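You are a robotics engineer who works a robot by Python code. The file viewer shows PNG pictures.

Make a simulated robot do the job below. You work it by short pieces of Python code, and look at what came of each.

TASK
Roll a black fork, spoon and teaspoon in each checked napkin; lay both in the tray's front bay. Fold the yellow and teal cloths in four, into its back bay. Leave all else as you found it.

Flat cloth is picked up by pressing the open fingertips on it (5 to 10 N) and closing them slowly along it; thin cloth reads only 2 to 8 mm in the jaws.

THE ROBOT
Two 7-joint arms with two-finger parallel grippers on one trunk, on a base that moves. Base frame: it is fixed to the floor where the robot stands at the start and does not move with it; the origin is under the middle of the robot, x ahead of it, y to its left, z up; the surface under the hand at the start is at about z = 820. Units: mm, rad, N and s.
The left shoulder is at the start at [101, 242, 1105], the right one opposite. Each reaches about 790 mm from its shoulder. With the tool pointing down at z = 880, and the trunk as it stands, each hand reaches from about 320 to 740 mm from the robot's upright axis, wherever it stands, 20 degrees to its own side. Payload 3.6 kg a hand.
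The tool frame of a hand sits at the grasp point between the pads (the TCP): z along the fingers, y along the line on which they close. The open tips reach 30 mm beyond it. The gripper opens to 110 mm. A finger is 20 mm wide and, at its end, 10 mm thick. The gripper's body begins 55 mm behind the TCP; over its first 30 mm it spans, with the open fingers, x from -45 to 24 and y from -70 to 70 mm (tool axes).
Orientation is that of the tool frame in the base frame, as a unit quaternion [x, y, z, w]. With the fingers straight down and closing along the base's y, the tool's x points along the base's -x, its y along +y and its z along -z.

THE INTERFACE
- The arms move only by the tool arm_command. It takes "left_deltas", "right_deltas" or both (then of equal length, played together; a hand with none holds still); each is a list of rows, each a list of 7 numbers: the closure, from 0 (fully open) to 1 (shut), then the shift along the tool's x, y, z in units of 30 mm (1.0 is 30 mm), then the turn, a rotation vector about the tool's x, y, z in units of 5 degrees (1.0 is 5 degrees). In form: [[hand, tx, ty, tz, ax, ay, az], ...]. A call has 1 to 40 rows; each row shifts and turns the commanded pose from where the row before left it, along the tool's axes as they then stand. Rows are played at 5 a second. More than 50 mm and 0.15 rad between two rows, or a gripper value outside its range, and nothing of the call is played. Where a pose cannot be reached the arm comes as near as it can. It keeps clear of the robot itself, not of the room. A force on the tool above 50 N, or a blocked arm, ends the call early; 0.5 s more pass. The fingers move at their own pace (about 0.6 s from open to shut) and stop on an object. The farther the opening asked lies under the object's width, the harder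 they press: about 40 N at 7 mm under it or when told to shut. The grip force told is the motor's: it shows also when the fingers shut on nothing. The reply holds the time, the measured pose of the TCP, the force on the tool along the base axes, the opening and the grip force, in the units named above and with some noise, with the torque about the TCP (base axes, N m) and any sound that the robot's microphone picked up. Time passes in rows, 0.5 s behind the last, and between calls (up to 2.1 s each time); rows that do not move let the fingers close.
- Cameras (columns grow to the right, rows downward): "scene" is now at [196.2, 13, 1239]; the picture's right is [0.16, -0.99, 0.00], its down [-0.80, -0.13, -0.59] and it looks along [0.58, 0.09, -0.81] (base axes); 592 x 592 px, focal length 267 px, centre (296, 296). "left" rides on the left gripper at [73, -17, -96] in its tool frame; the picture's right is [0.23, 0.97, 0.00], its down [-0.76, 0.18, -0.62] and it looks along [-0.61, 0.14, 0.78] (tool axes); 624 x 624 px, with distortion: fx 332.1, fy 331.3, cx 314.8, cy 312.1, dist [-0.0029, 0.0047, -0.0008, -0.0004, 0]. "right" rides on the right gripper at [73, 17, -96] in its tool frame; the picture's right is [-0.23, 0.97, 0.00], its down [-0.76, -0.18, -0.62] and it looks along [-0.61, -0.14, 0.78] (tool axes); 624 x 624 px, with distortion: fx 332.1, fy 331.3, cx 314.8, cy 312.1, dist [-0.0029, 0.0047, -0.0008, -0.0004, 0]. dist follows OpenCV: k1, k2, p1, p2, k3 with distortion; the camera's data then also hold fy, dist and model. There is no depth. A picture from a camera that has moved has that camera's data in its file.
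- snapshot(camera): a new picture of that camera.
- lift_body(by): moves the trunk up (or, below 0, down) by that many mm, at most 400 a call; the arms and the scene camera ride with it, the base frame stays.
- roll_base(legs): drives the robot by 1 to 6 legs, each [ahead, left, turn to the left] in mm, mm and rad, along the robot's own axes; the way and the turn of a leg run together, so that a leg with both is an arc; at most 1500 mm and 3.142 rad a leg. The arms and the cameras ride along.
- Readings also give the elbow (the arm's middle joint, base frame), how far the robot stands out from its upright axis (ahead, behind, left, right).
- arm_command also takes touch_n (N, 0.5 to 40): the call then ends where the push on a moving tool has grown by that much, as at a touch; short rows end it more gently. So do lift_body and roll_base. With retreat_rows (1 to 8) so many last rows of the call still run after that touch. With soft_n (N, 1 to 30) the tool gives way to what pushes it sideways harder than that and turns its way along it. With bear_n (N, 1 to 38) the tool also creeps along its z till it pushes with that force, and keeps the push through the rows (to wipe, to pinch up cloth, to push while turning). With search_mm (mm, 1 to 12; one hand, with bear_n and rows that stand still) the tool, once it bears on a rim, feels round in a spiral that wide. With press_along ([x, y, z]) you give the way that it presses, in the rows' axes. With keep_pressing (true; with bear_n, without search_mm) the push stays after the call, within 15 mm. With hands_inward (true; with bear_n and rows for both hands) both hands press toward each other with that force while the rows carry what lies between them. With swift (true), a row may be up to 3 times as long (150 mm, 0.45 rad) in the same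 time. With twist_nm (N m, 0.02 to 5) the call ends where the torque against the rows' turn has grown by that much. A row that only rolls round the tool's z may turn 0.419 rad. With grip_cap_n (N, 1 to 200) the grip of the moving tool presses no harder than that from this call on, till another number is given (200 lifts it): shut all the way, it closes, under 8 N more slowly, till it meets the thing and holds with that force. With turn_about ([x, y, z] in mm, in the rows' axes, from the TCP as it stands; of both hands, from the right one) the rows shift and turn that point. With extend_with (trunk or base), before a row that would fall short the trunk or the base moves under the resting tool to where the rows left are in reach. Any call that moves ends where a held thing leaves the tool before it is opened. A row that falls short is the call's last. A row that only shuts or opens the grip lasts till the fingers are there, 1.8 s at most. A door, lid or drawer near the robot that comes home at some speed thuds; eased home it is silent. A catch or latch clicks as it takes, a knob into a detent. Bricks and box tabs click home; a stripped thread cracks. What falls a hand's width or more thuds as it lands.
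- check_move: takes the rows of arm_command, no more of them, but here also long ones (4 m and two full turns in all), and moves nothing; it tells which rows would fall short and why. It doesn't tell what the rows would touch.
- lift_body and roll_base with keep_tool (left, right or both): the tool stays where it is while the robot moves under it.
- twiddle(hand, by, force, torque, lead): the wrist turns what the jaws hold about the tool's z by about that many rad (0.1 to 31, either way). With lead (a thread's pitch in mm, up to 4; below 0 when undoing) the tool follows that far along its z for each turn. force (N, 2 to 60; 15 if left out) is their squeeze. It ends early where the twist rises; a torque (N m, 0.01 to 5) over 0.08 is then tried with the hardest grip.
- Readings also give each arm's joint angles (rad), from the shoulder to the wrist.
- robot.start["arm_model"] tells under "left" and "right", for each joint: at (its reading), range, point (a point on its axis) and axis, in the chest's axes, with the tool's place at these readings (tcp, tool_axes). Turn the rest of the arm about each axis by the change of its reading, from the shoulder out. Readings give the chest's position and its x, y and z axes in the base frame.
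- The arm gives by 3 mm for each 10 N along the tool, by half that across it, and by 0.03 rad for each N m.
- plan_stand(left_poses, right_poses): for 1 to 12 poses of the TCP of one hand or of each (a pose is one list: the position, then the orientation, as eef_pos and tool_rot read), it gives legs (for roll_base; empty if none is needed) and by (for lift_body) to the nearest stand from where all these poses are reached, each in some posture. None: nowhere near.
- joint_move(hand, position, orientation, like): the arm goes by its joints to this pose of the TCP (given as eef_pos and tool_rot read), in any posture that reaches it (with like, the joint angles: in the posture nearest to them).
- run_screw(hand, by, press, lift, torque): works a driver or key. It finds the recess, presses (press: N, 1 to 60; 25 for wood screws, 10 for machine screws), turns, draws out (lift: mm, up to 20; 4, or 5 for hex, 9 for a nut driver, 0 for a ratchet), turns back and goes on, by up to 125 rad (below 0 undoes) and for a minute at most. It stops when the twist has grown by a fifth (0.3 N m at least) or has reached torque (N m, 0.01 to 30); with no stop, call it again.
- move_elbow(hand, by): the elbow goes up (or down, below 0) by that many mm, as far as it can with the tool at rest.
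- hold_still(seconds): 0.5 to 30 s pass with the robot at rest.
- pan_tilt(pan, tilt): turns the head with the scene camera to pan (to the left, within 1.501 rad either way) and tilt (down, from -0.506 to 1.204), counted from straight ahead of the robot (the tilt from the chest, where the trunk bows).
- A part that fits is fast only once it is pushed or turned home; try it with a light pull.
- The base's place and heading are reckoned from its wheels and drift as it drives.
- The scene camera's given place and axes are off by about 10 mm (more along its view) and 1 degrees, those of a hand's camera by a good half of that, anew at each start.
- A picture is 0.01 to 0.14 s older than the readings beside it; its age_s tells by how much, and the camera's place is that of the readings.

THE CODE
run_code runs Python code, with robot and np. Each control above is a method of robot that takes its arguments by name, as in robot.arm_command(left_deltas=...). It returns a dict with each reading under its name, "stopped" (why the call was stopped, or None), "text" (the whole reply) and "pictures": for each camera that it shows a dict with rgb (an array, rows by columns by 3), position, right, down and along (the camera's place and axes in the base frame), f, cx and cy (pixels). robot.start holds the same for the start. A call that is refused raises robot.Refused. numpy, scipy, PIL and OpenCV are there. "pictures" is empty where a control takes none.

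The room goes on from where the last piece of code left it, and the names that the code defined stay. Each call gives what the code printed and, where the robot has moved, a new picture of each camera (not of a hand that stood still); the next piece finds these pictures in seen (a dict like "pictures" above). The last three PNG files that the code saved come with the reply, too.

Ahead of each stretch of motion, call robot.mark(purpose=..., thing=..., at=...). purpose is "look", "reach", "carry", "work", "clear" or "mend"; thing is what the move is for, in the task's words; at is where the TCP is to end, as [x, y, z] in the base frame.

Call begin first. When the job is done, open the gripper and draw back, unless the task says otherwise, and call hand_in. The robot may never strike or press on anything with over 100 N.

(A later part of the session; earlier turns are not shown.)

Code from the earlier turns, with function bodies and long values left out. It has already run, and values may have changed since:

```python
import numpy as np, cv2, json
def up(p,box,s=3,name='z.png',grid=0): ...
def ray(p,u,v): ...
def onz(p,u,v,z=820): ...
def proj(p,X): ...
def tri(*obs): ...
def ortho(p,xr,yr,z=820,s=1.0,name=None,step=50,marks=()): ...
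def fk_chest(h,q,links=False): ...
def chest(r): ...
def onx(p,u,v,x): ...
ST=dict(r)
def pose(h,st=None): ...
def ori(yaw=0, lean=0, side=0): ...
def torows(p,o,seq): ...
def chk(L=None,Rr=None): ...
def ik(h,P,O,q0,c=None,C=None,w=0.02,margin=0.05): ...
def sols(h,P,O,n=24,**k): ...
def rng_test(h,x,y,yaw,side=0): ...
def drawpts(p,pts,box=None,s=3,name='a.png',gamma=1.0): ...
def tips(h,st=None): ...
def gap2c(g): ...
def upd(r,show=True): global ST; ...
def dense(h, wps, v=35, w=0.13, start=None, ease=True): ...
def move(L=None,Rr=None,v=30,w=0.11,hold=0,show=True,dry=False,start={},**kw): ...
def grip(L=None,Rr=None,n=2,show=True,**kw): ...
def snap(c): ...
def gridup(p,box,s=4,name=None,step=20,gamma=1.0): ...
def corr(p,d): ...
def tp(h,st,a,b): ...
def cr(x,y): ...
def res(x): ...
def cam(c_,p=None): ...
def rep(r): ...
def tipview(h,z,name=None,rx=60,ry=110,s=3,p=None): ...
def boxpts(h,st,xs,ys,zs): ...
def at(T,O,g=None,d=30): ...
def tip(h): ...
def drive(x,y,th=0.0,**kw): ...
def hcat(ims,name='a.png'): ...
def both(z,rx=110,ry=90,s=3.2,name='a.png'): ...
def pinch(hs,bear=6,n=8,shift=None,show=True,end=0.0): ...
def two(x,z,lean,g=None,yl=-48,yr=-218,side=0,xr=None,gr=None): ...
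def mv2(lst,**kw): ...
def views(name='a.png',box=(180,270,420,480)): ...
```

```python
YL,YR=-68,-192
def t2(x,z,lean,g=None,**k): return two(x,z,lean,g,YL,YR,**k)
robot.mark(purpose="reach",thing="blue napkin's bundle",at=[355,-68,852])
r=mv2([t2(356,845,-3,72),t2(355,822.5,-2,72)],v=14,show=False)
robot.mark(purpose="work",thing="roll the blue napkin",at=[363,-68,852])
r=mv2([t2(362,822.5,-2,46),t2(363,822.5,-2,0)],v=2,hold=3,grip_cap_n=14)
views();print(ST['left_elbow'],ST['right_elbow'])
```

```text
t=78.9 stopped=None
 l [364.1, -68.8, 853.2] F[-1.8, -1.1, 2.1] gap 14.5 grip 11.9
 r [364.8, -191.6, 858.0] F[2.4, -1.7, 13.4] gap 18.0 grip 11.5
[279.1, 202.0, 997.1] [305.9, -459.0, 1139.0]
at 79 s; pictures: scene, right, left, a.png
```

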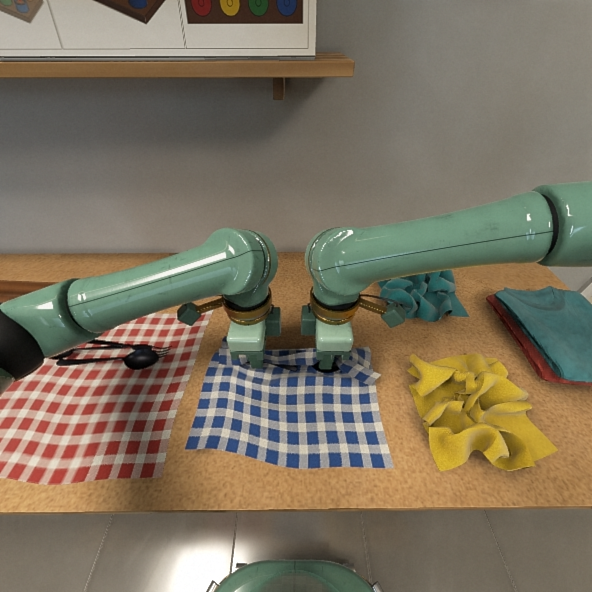

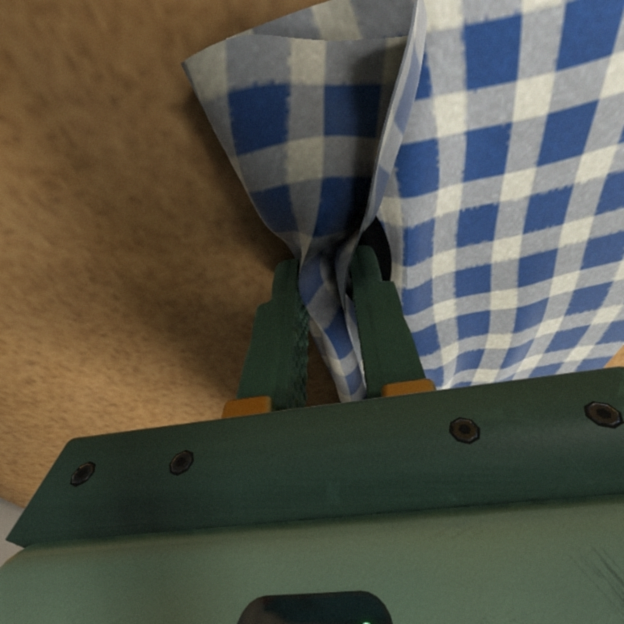

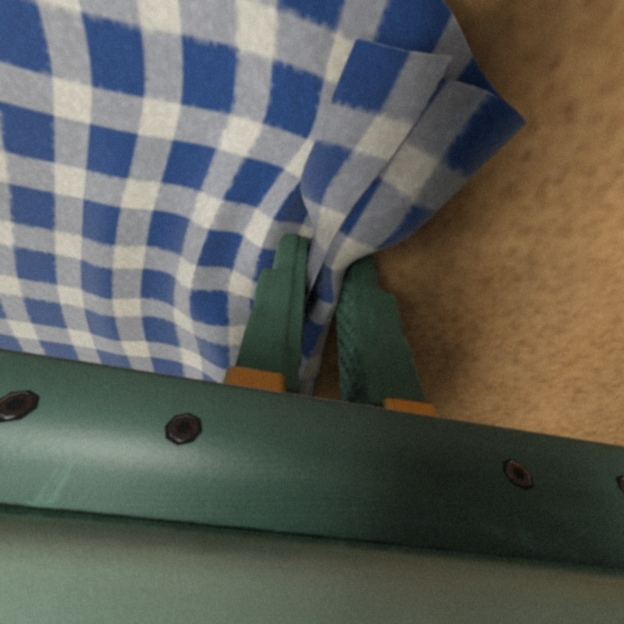

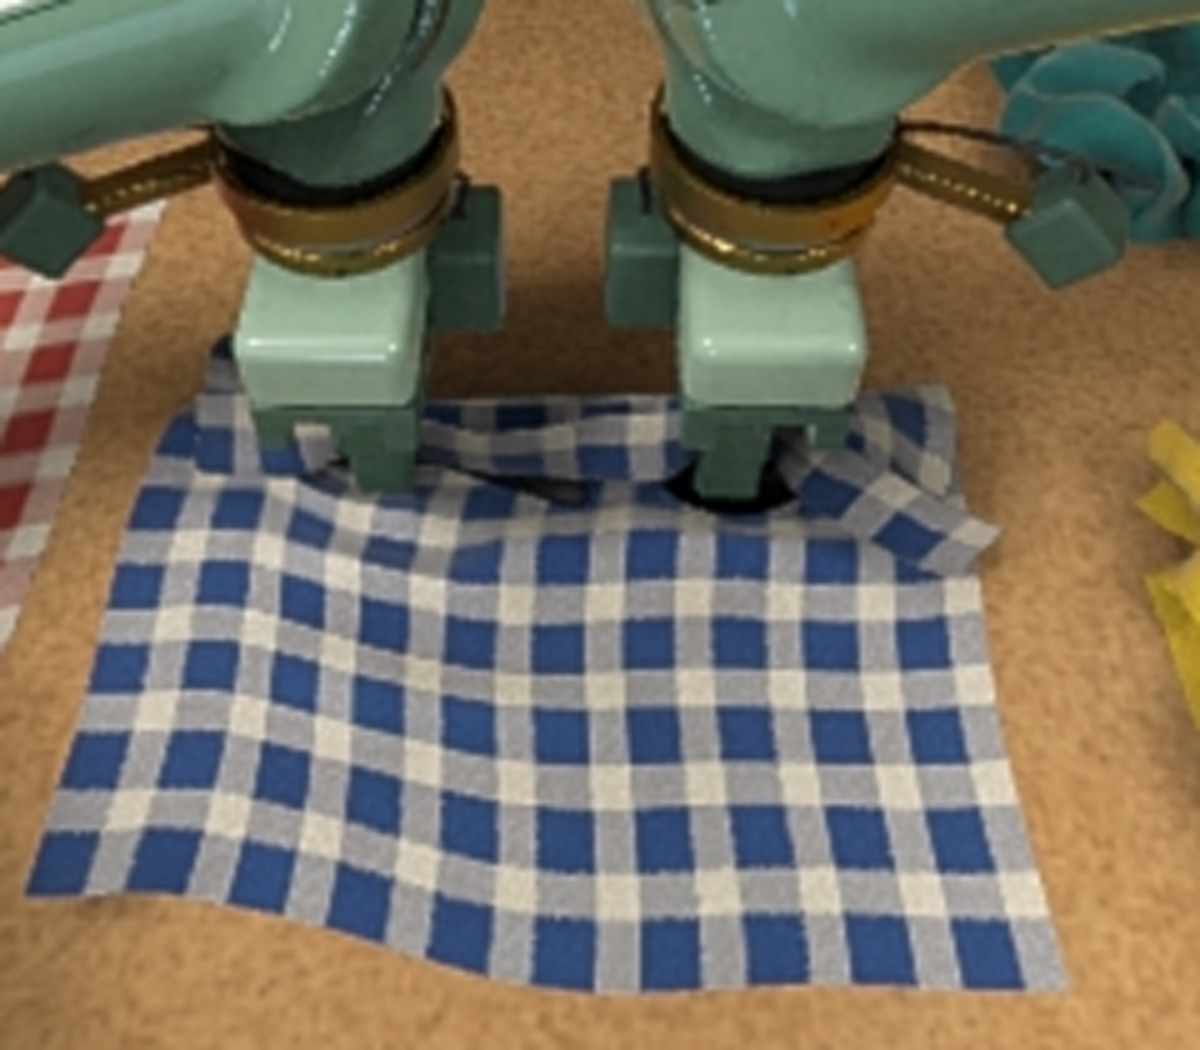

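```python
hcat([drawpts(snap('left'),[],(200,120,460,400),2.6,None,0.6),drawpts(snap('right'),[],(220,130,480,410),2.6,None,0.6)],'a.png')
drawpts(cam('scene'),tips('left')+tips('right'),(215,335,385,395),8,'b.png',0.6)
ortho(cam('scene'),(280,440),(-300,40),826,3.5,'c.png',step=20)
```

```text
at 80 s; pictures: a.png, b.png, c.png
```

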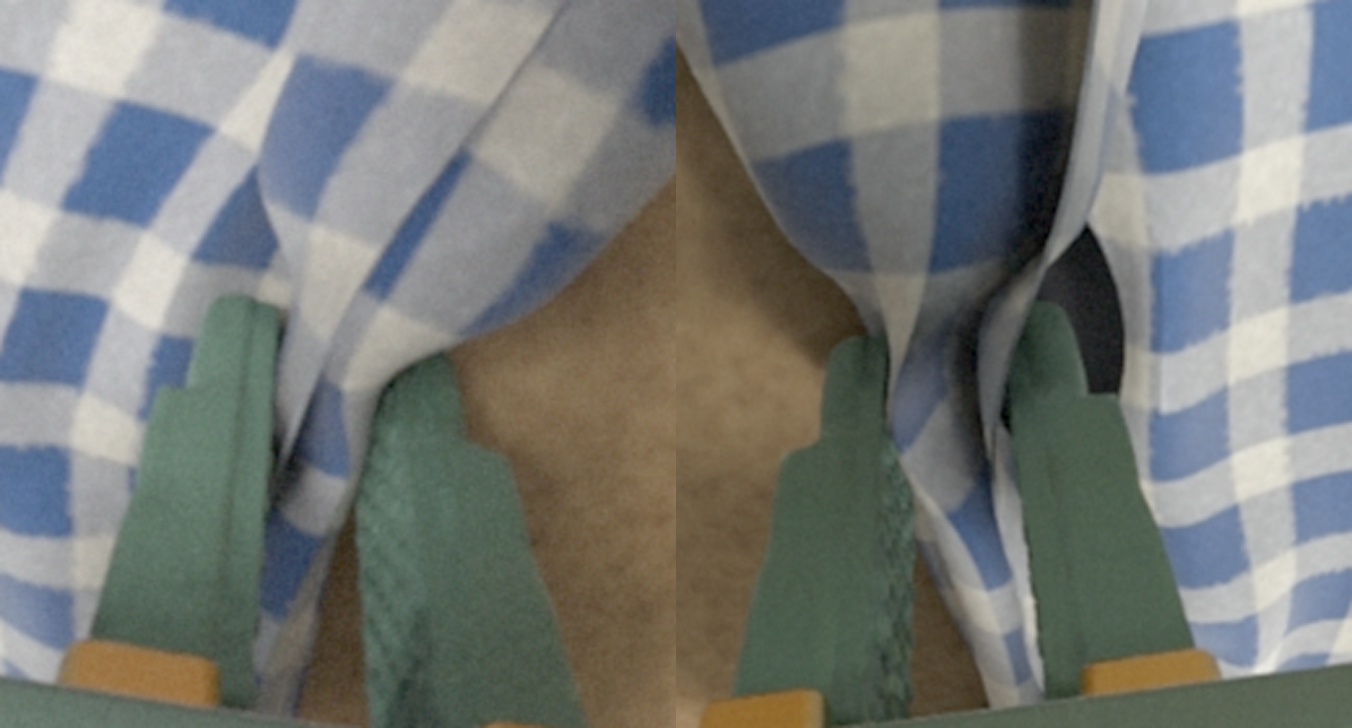

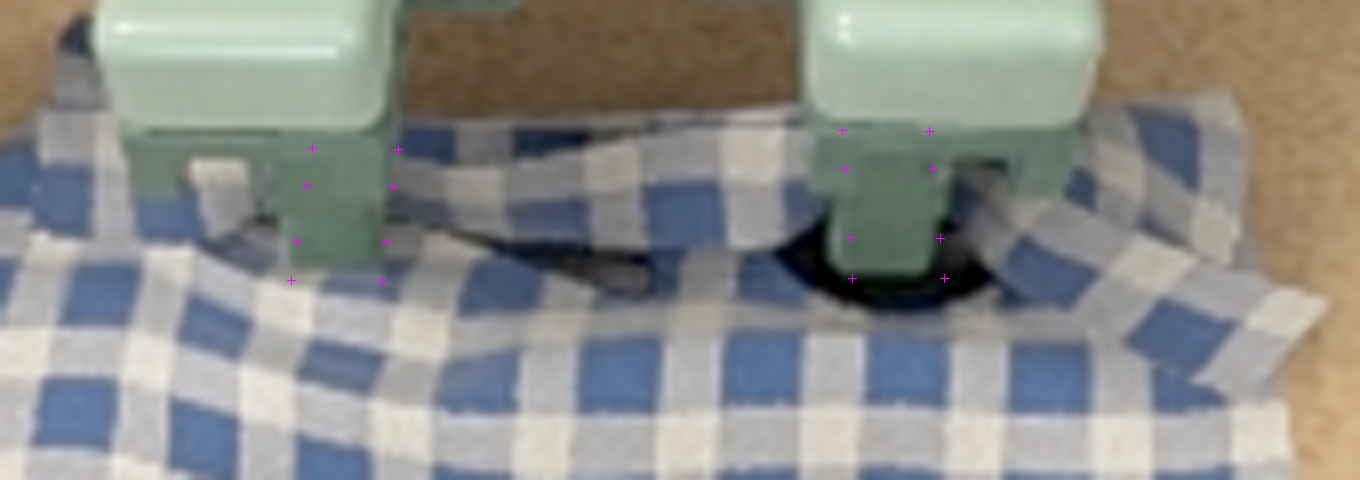

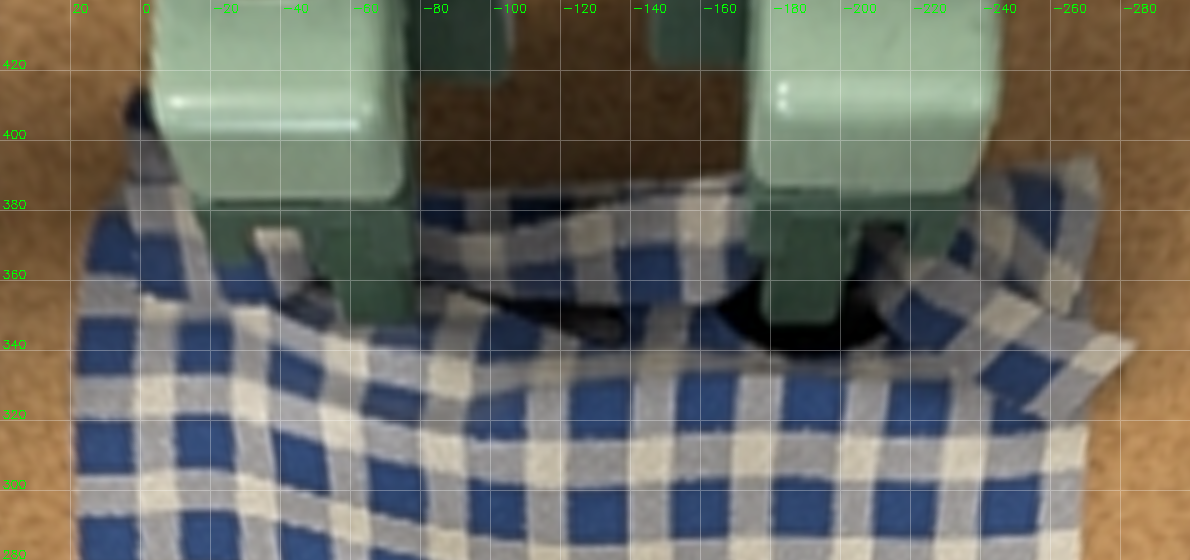

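```python
robot.mark(purpose="mend",thing="blue napkin's flap",at=[360,-55,905])
r=mv2([two(361,829,-2,24,YL,YR),two(358,838,-2,40,YL,YR),two(358,878,-2,40,-55,-205)],v=12,hold=1,grip_cap_n=20)
views();both(835,rx=90,ry=110,s=2.7,name='b.png')
```

```text
t=81.4 stopped=None
 l [359.2, -54.1, 907.5] F[0.2, 0.0, -0.2] gap 40.3 grip 0.0
 r [358.2, -205.5, 902.8] F[0.0, -0.1, -0.4] gap 40.3 grip 0.1
at 81 s; pictures: scene, right, left, a.png, b.png
```

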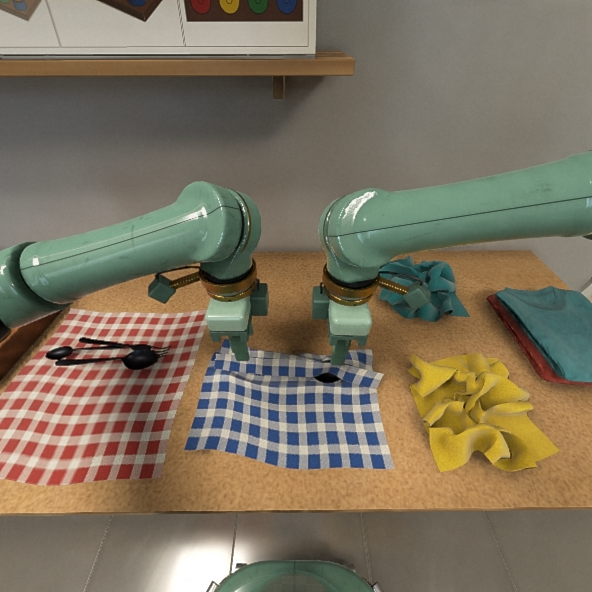

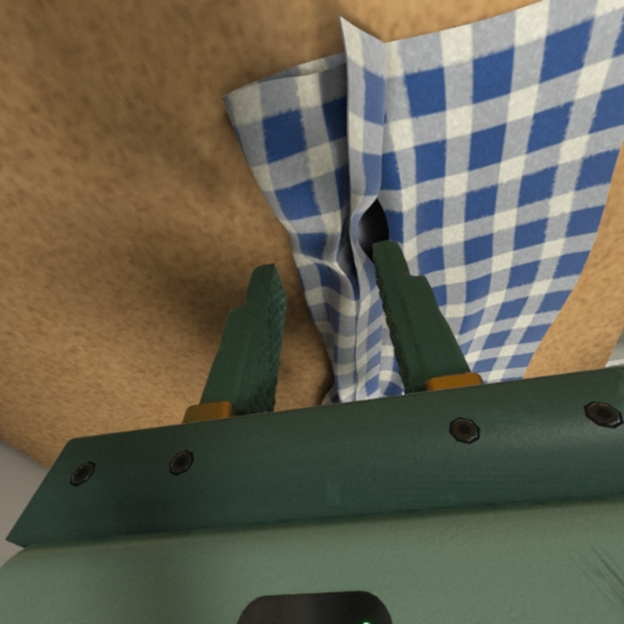

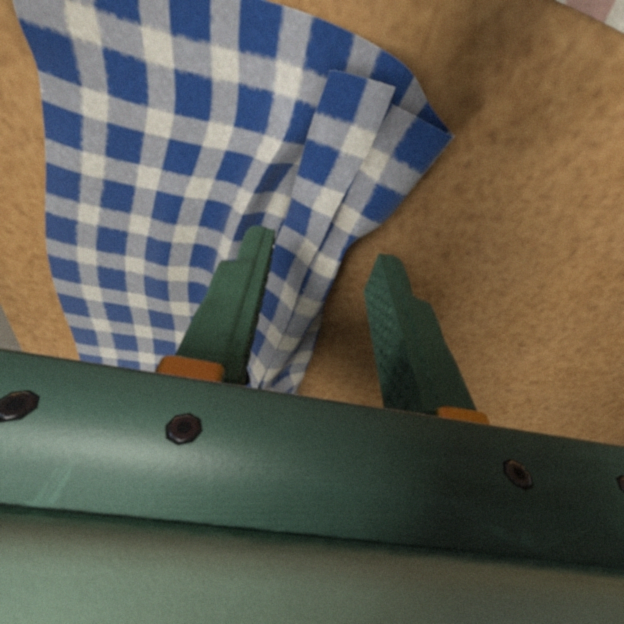

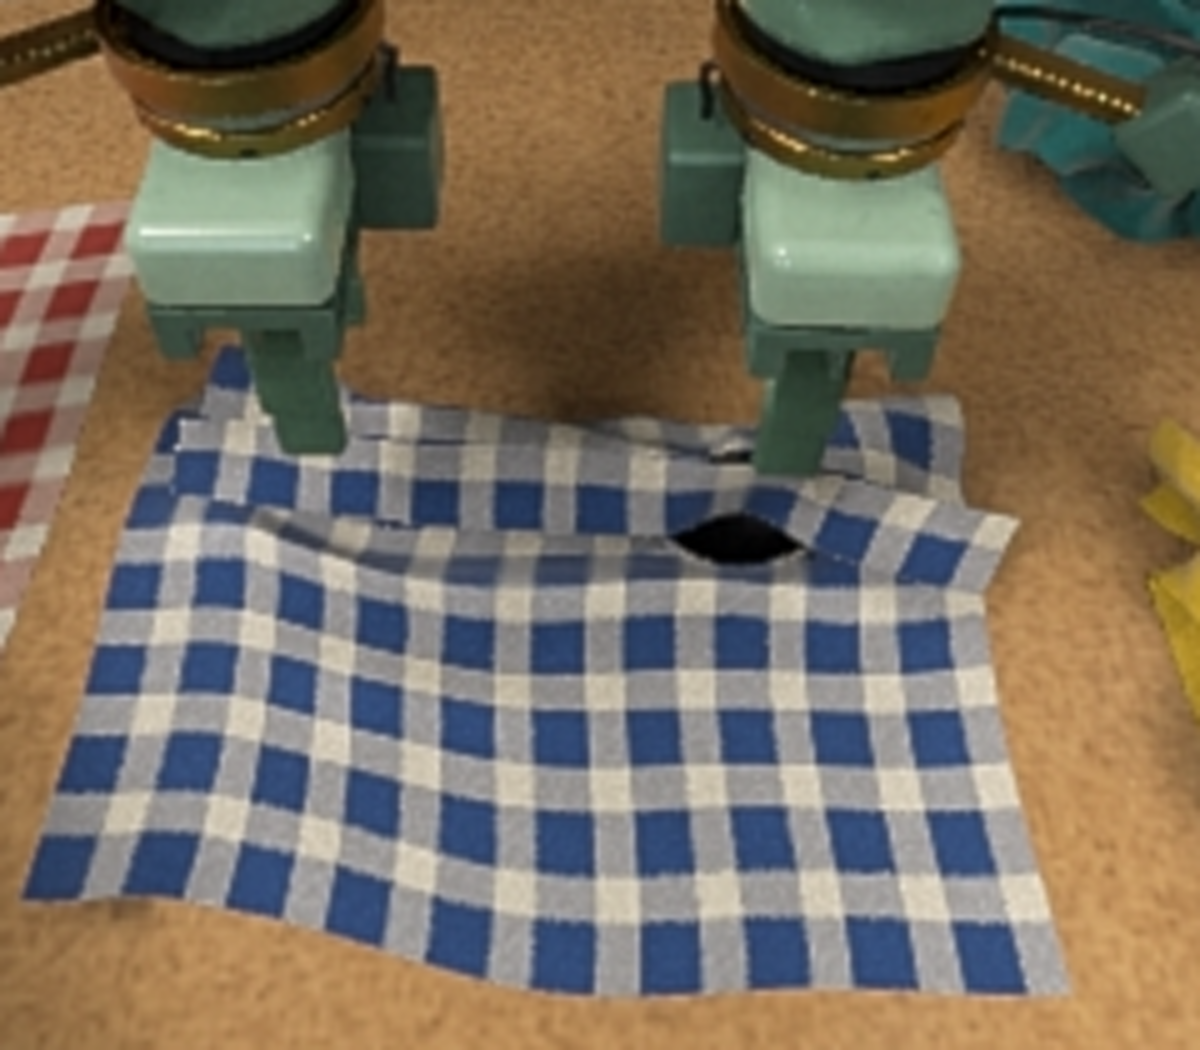

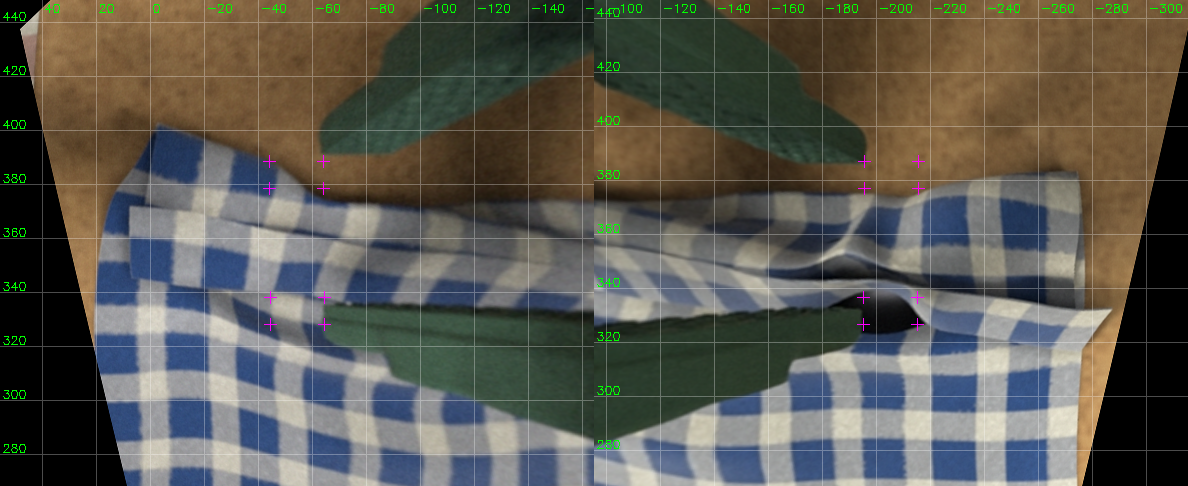

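```python
Sa,La,Ra=cam('scene'),cam('left'),cam('right')
gridup(Sa,(205,340,395,395),7,'a.png',10,0.8)
gridup(La,(230,50,470,400),3.2,'b.png',20,0.7)
gridup(Ra,(210,0,430,410),2.8,'c.png',20,0.8)
print(tri((Sa,216,354),(La,393,86)),tri((Sa,383.6,374),(Ra,342,16)))
```

```text
(array([372.5,   7.2, 830. ]), [0.7, 0.7]) (array([ 332.5, -285.8,  836.7]), [1.2, 1.2])
at 81 s; pictures: a.png, b.png, c.png
```

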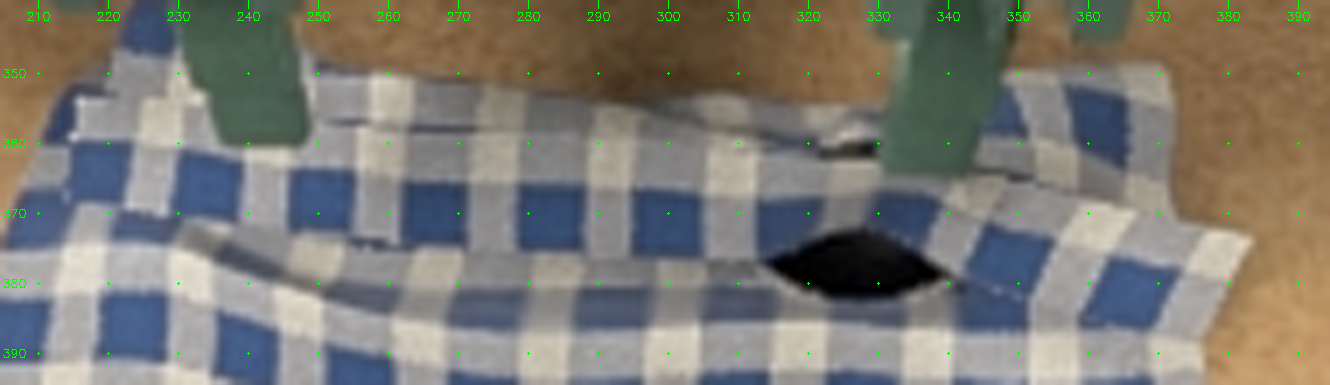

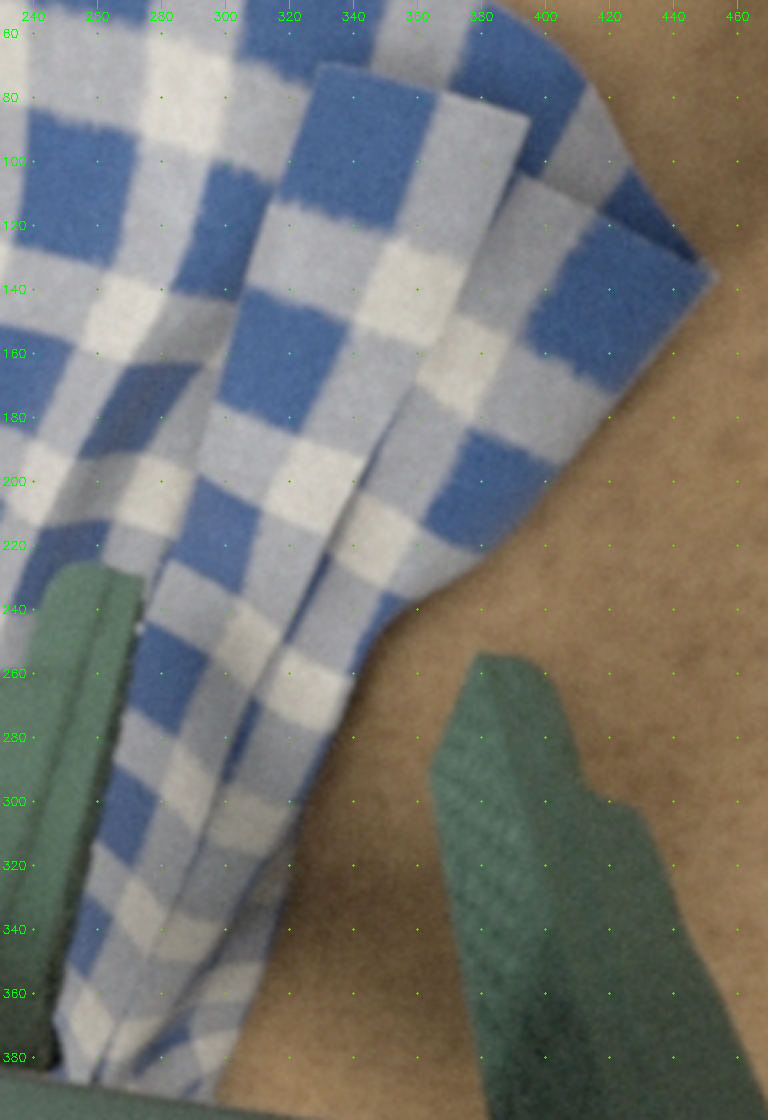

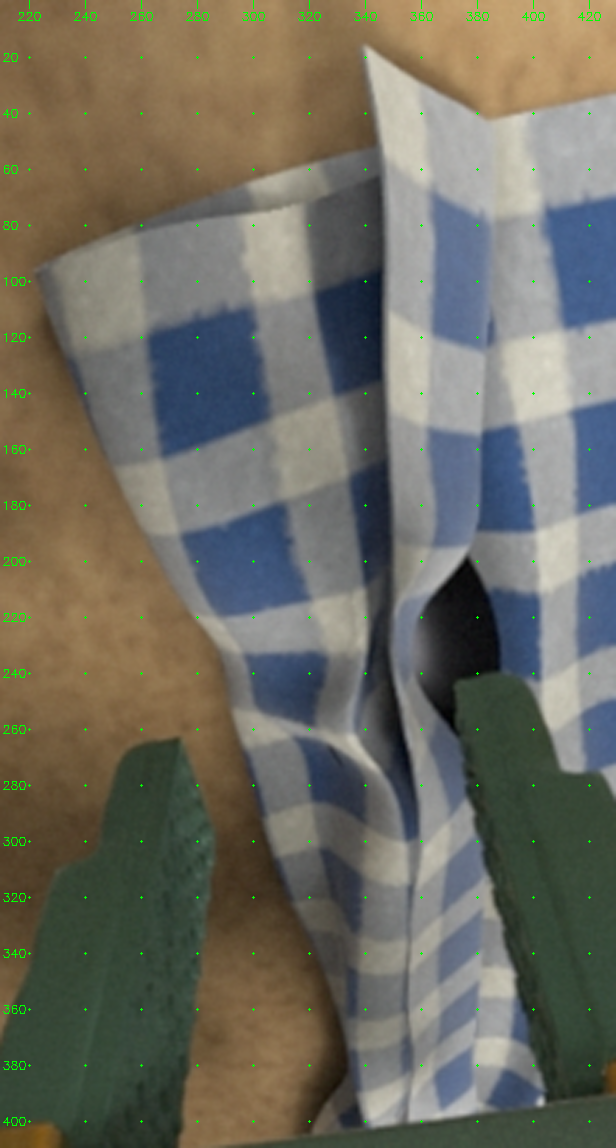

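```python
for a,b in[((224,353.5),(375,133)),((257.5,357.3),(317,248)),((263.5,357.5),(309,263)),((273,358),(298,296)),((289,359),(283,335))]: print('L',tri((Sa,*a),(La,*b)))
for a,b in[((376,372),(347,60)),((366.5,369.5),(348,111)),((360,367.5),(348,145)),((348,365),(350,188)),((329,362),(352,250)),((313,361),(357,300)),((305.5,360),(357,312))]: print('R',tri((Sa,*a),(Ra,*b)))
print('crease',tri((Sa,214,368),(La,329,68)),tri((Sa,376,388),(Ra,384,42)),tri((Sa,341,380),(Ra,376,198)))
print('fold',tri((Sa,223,340),(La,454,135)),tri((Sa,371,349),(Ra,223,96)))
```

```text
L (array([370. ,  -9.4, 836.4]), [0.2, 0.2])
L (array([360.5, -69.1, 837. ]), [2.2, 2.2])
L (array([359.1, -79.3, 837.5]), [3.1, 3.1])
L (array([356.3, -97.4, 842.9]), [1.6, 1.6])
L (array([ 352.8, -125.5,  846.5]), [1.2, 1.2])
R (array([ 333.5, -272.9,  840.7]), [1.6, 1.6])
R (array([ 336.3, -257.1,  843.3]), [1.7, 1.7])
R (array([ 338.5, -245.8,  846. ]), [1.4, 1.4])
R (array([ 341.6, -227.3,  846.2]), [2.8, 2.8])
R (array([ 346.3, -196. ,  845.8]), [3.5, 3.5])
R (array([ 347.6, -167.6,  848.6]), [1.8, 1.8])
R (array([ 349.8, -155.7,  845.7]), [3.1, 3.1])
crease (array([346. ,   6.2, 827. ]), [1.3, 1.3]) (array([ 315.6, -274. ,  819.6]), [1.8, 1.8]) (array([ 326.6, -214.3,  826.3]), [0.2, 0.2])
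fold (array([402.1,  -1.6, 833.6]), [1.2, 1.2]) (array([ 383.6, -273.9,  833.6]), [0.3, 0.3])
at 81 s; pictures: none, as the robot has not moved
```

```python
def cpose(h):
    P,O=pose(h);F=np.array(ST[h+'_contact_force'])
    if F[2]>1.5: P=P-np.array([0,0,F[2]*0.3])
    return P,O
_dense=dense
def dense(h,wps,v=35,w=0.13,start=None,ease=True): return _dense(h,wps,v,w,start or cpose(h))
robot.mark(purpose="mend",thing="blue napkin's hem",at=[356,-80,864])
r=move(L=[at([357,-79,850],ori(-90,-3),27),at([356,-80,834],ori(-90,-3),27)],Rr=[at([343,-227,855],ori(90,0),27),at([342,-228,836],ori(90,0),27)],v=9,hold=1)
hcat([drawpts(snap('left'),[],(220,120,440,400),2.6,None,0.7),drawpts(snap('right'),[],(220,120,440,400),2.6,None,0.7)],'a.png')
```

```text
t=83.6 stopped=None
 l [357.9, -80.2, 863.7] F[0.0, 0.1, 0.4] gap 25.5 grip 0.1
 r [342.2, -227.4, 865.9] F[0.3, 0.8, 2.3] gap 26.4 grip 0.5
at 84 s; pictures: scene, right, left, a.png
```

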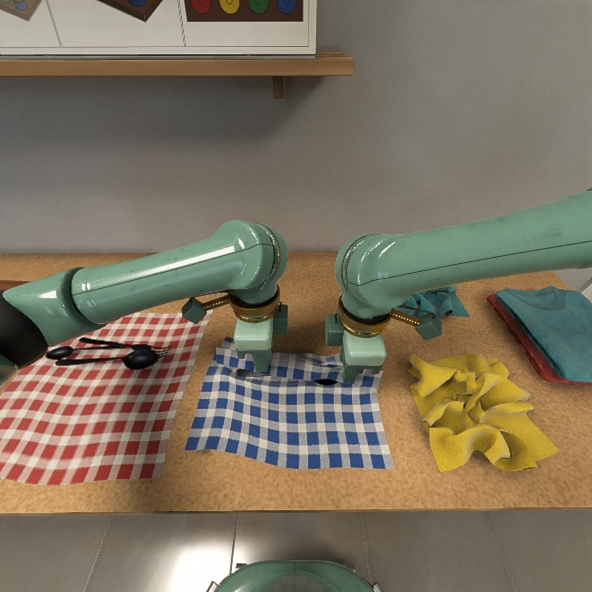

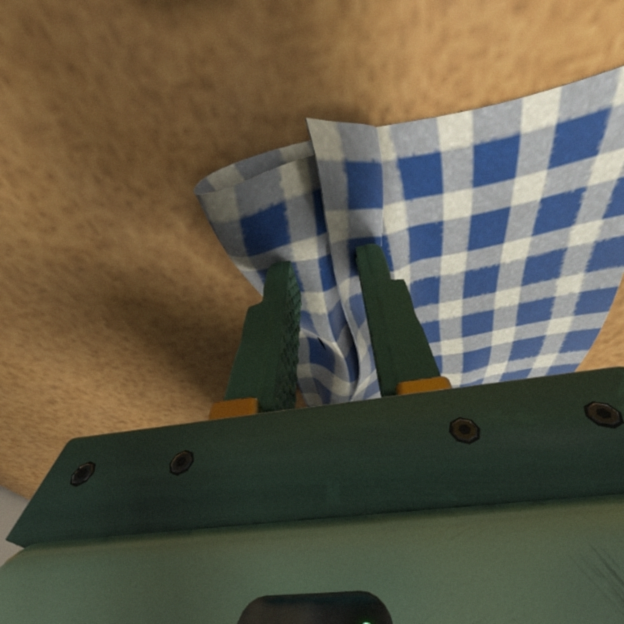

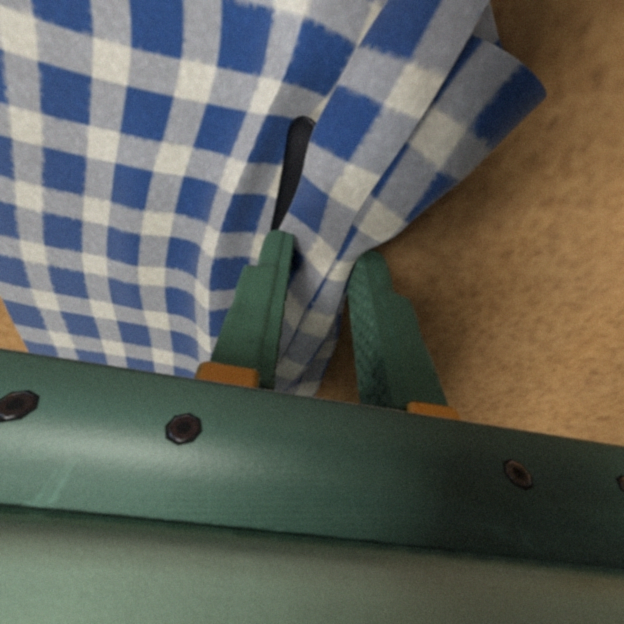

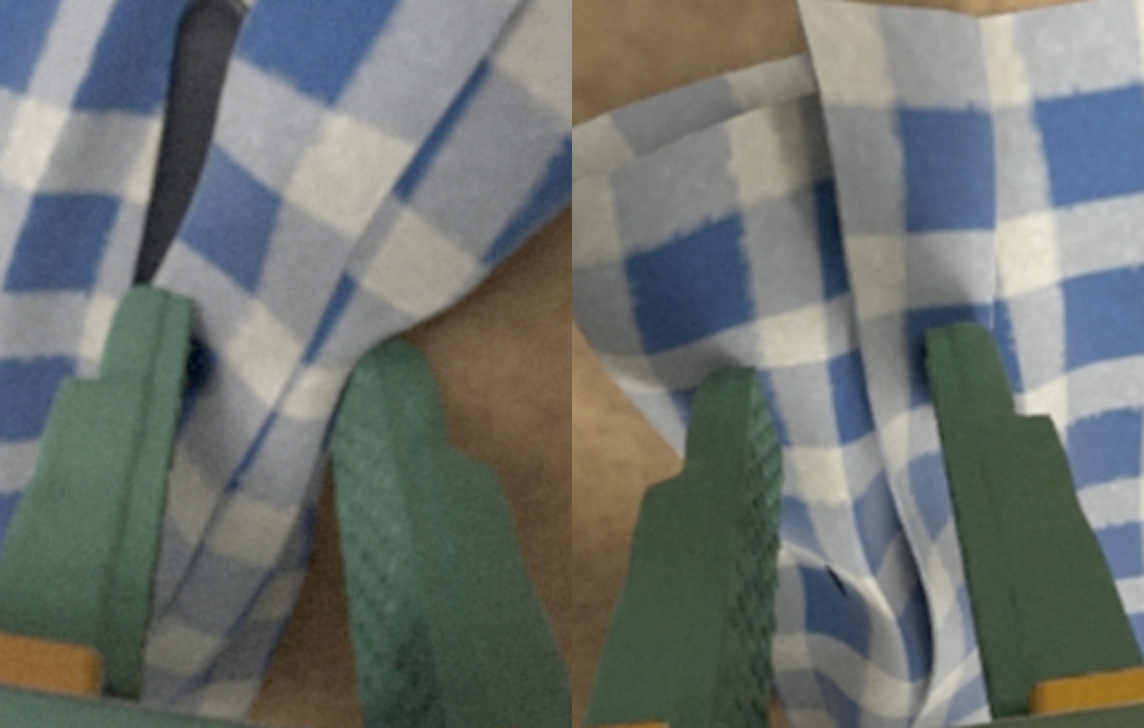

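```python
r=move(Rr=[at([342,-228,837],ori(90,0),0)],hold=3)
r=move(L=[at([352,-78,858],ori(-90,0),30),at([340,-72,864],ori(-90,8),34)],Rr=[at([332,-228,848],ori(90,8)),at([312,-228,850],ori(90,20))],v=9,hold=1)
views()
```

```text
t=84.9 stopped=None
 l [357.8, -80.1, 863.9] F[-0.3, 0.1, 0.8] gap 25.8 grip 0.1
 r [342.2, -228.3, 869.1] F[1.3, 0.9, 2.5] gap 2.3 grip 12.2
t=86.7 stopped=None
 l [335.8, -72.3, 893.4] F[0.1, 0.3, 0.0] gap 34.8 grip 0.0
 r [302.5, -228.2, 877.3] F[1.4, 0.0, -0.1] gap 2.3 grip 20.8
at 87 s; pictures: scene, right, left, a.png
```

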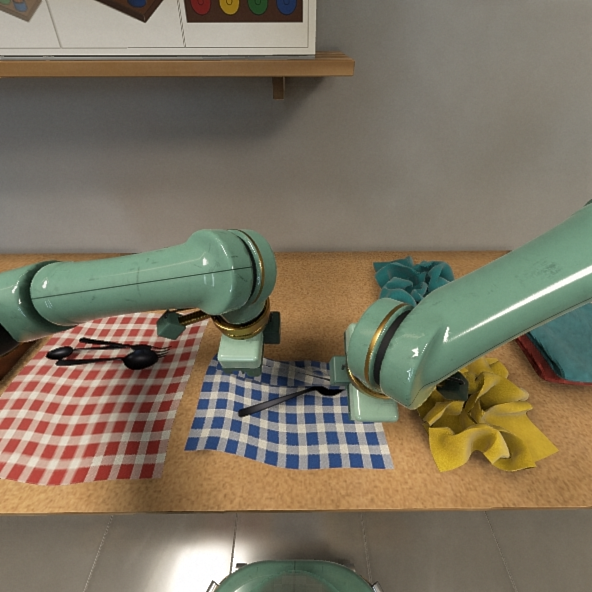

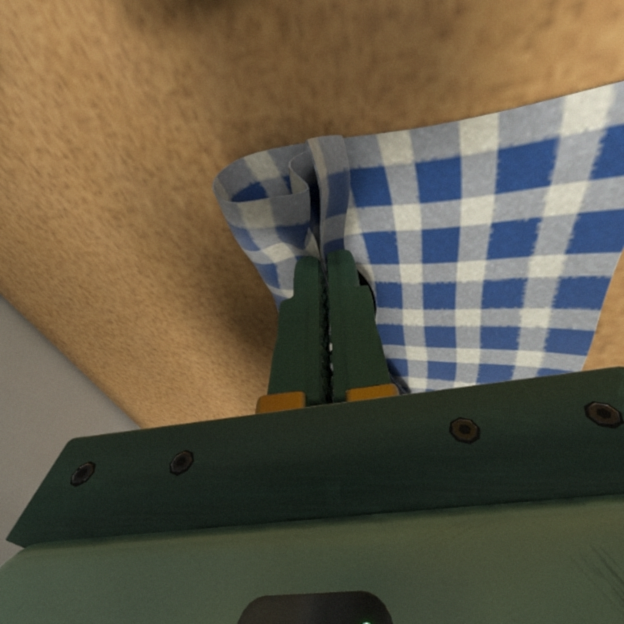

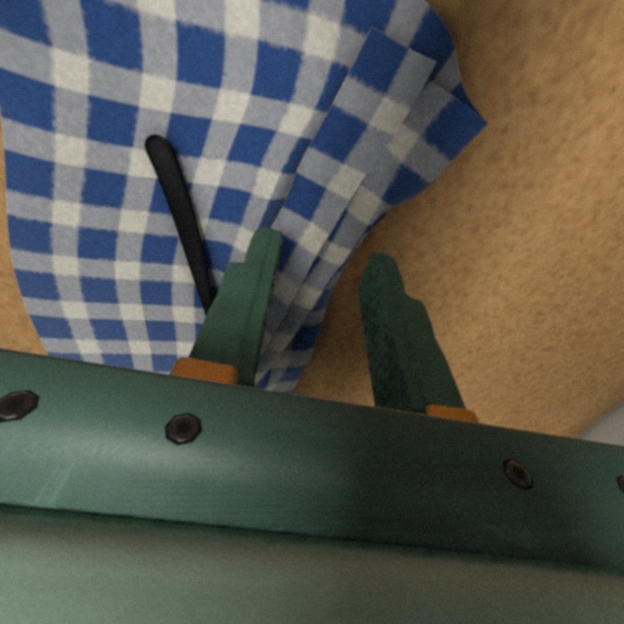

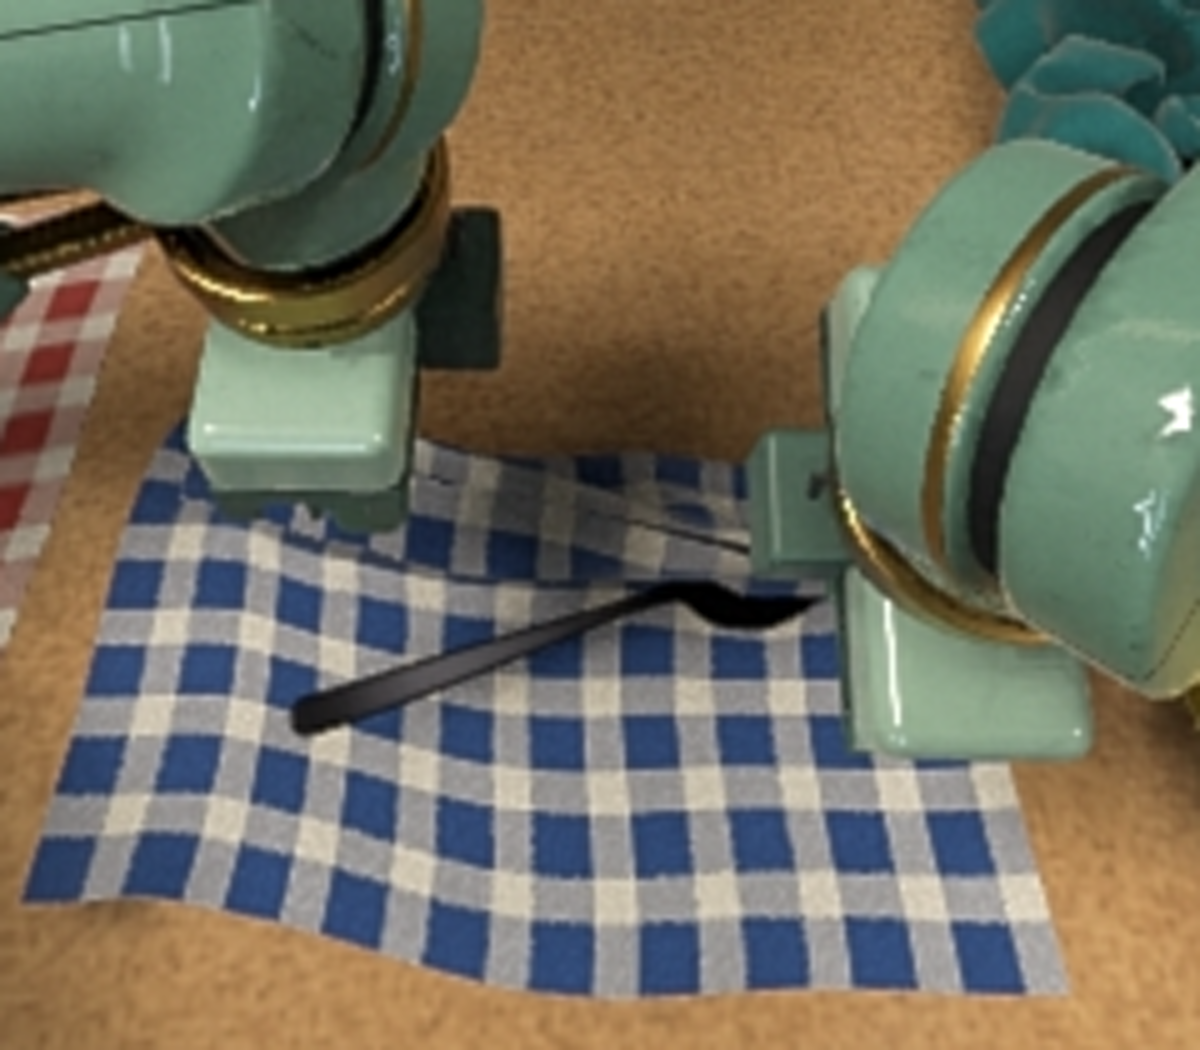

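```python
robot.mark(purpose="mend",thing="open the blue napkin's flap",at=[455,-70,858])
r=move(L=[at([353,-72,848],ori(-90,0),32),at([353,-72,834],ori(-90,0),32)],Rr=[at([328,-228,852],ori(90,10)),at([342,-228,850],ori(90,0))],v=10,show=False)
r=grip(L=0,n=4)
if 1<ST['left_finger_gap']<7:
    r=mv2([two(365,856,-8,None,-70,-229),two(400,858,-22,None,-69,-230),two(428,836,-32,None,-69,-230),two(432,829,-33,None,-69,-230)],v=12,hold=1)
views()
```

```text
t=90.2 stopped=None
 l [352.7, -72.3, 865.2] F[-1.0, -0.1, 2.2] gap 3.5 grip 21.9
 r [341.4, -228.3, 880.2] F[0.1, 0.0, -0.3] gap 2.3 grip 20.7
t=92.7 stopped=None
 l [449.4, -67.7, 855.5] F[0.4, 1.4, 5.2] gap 2.3 grip 17.7
 r [447.3, -229.4, 853.9] F[-1.1, 0.1, -0.6] gap 2.3 grip 20.5
at 93 s; pictures: scene, right, left, a.png
```

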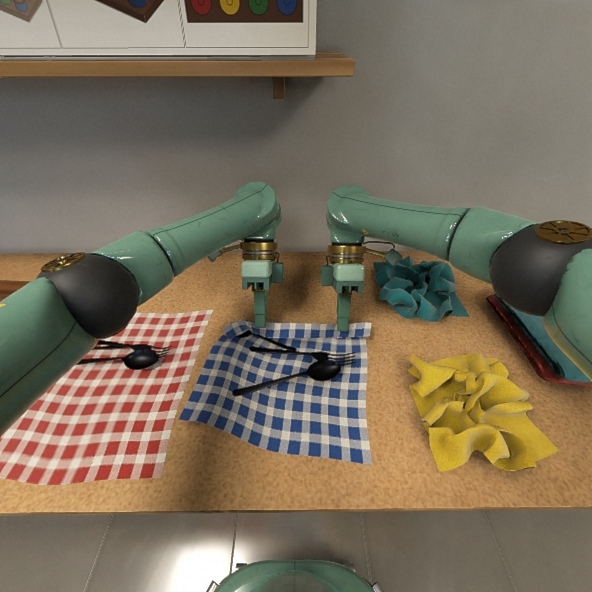

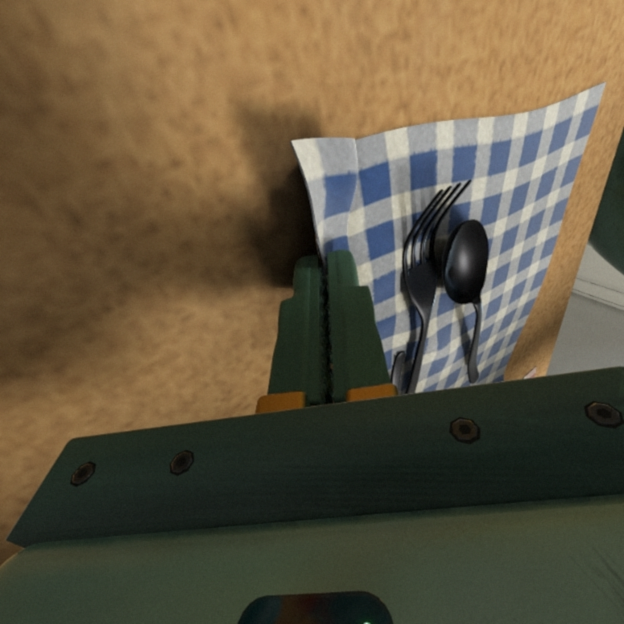

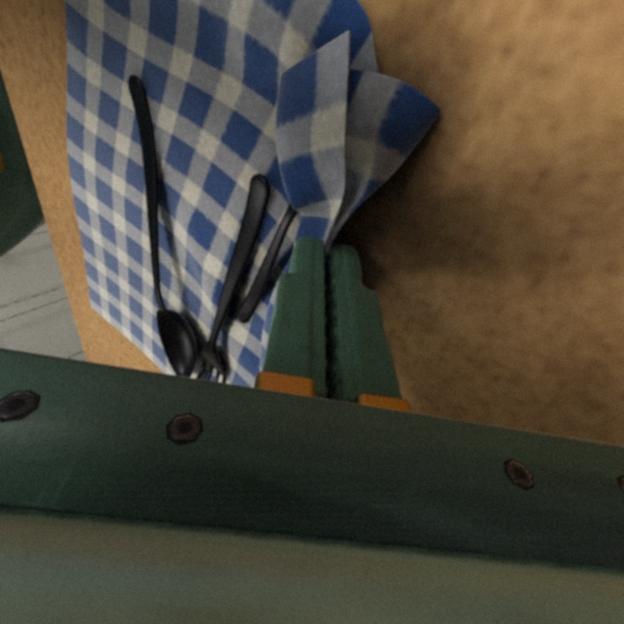

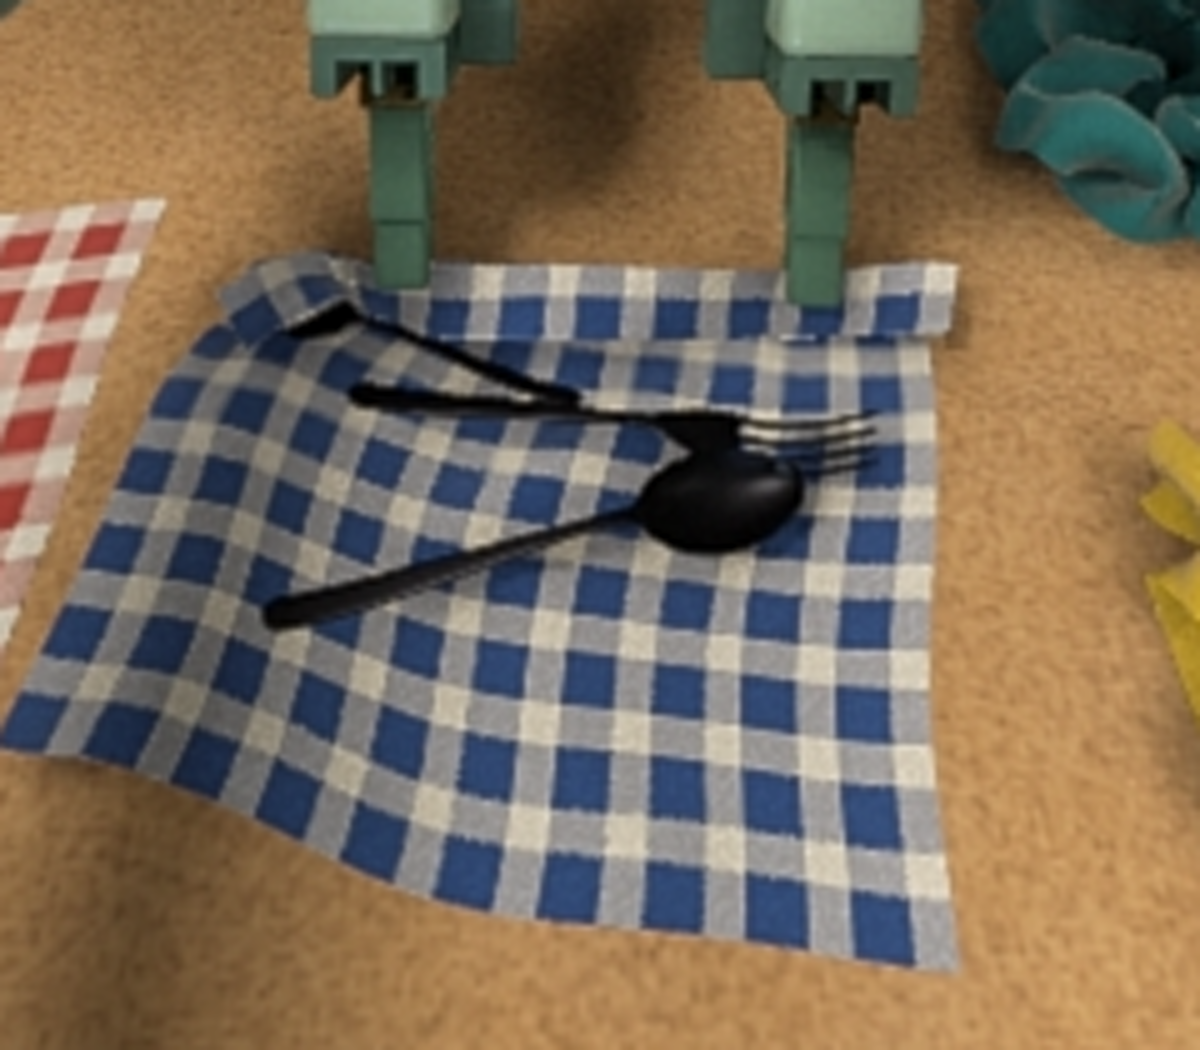

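```python
r=mv2([two(433,833,-33,14,-69,-230),two(452,858,-28,20,-69,-230),two(440,880,-5,20,-60,-225)],v=12,hold=1)
views();both(828,rx=110,ry=110,s=2.7,name='b.png')
```

```text
t=94.9 stopped=None
 l [441.8, -60.2, 909.3] F[0.1, -0.1, 0.2] gap 20.3 grip 0.1
 r [443.9, -225.7, 909.5] F[-0.1, -0.1, -0.2] gap 20.3 grip 0.0
at 95 s; pictures: scene, right, left, a.png, b.png
```

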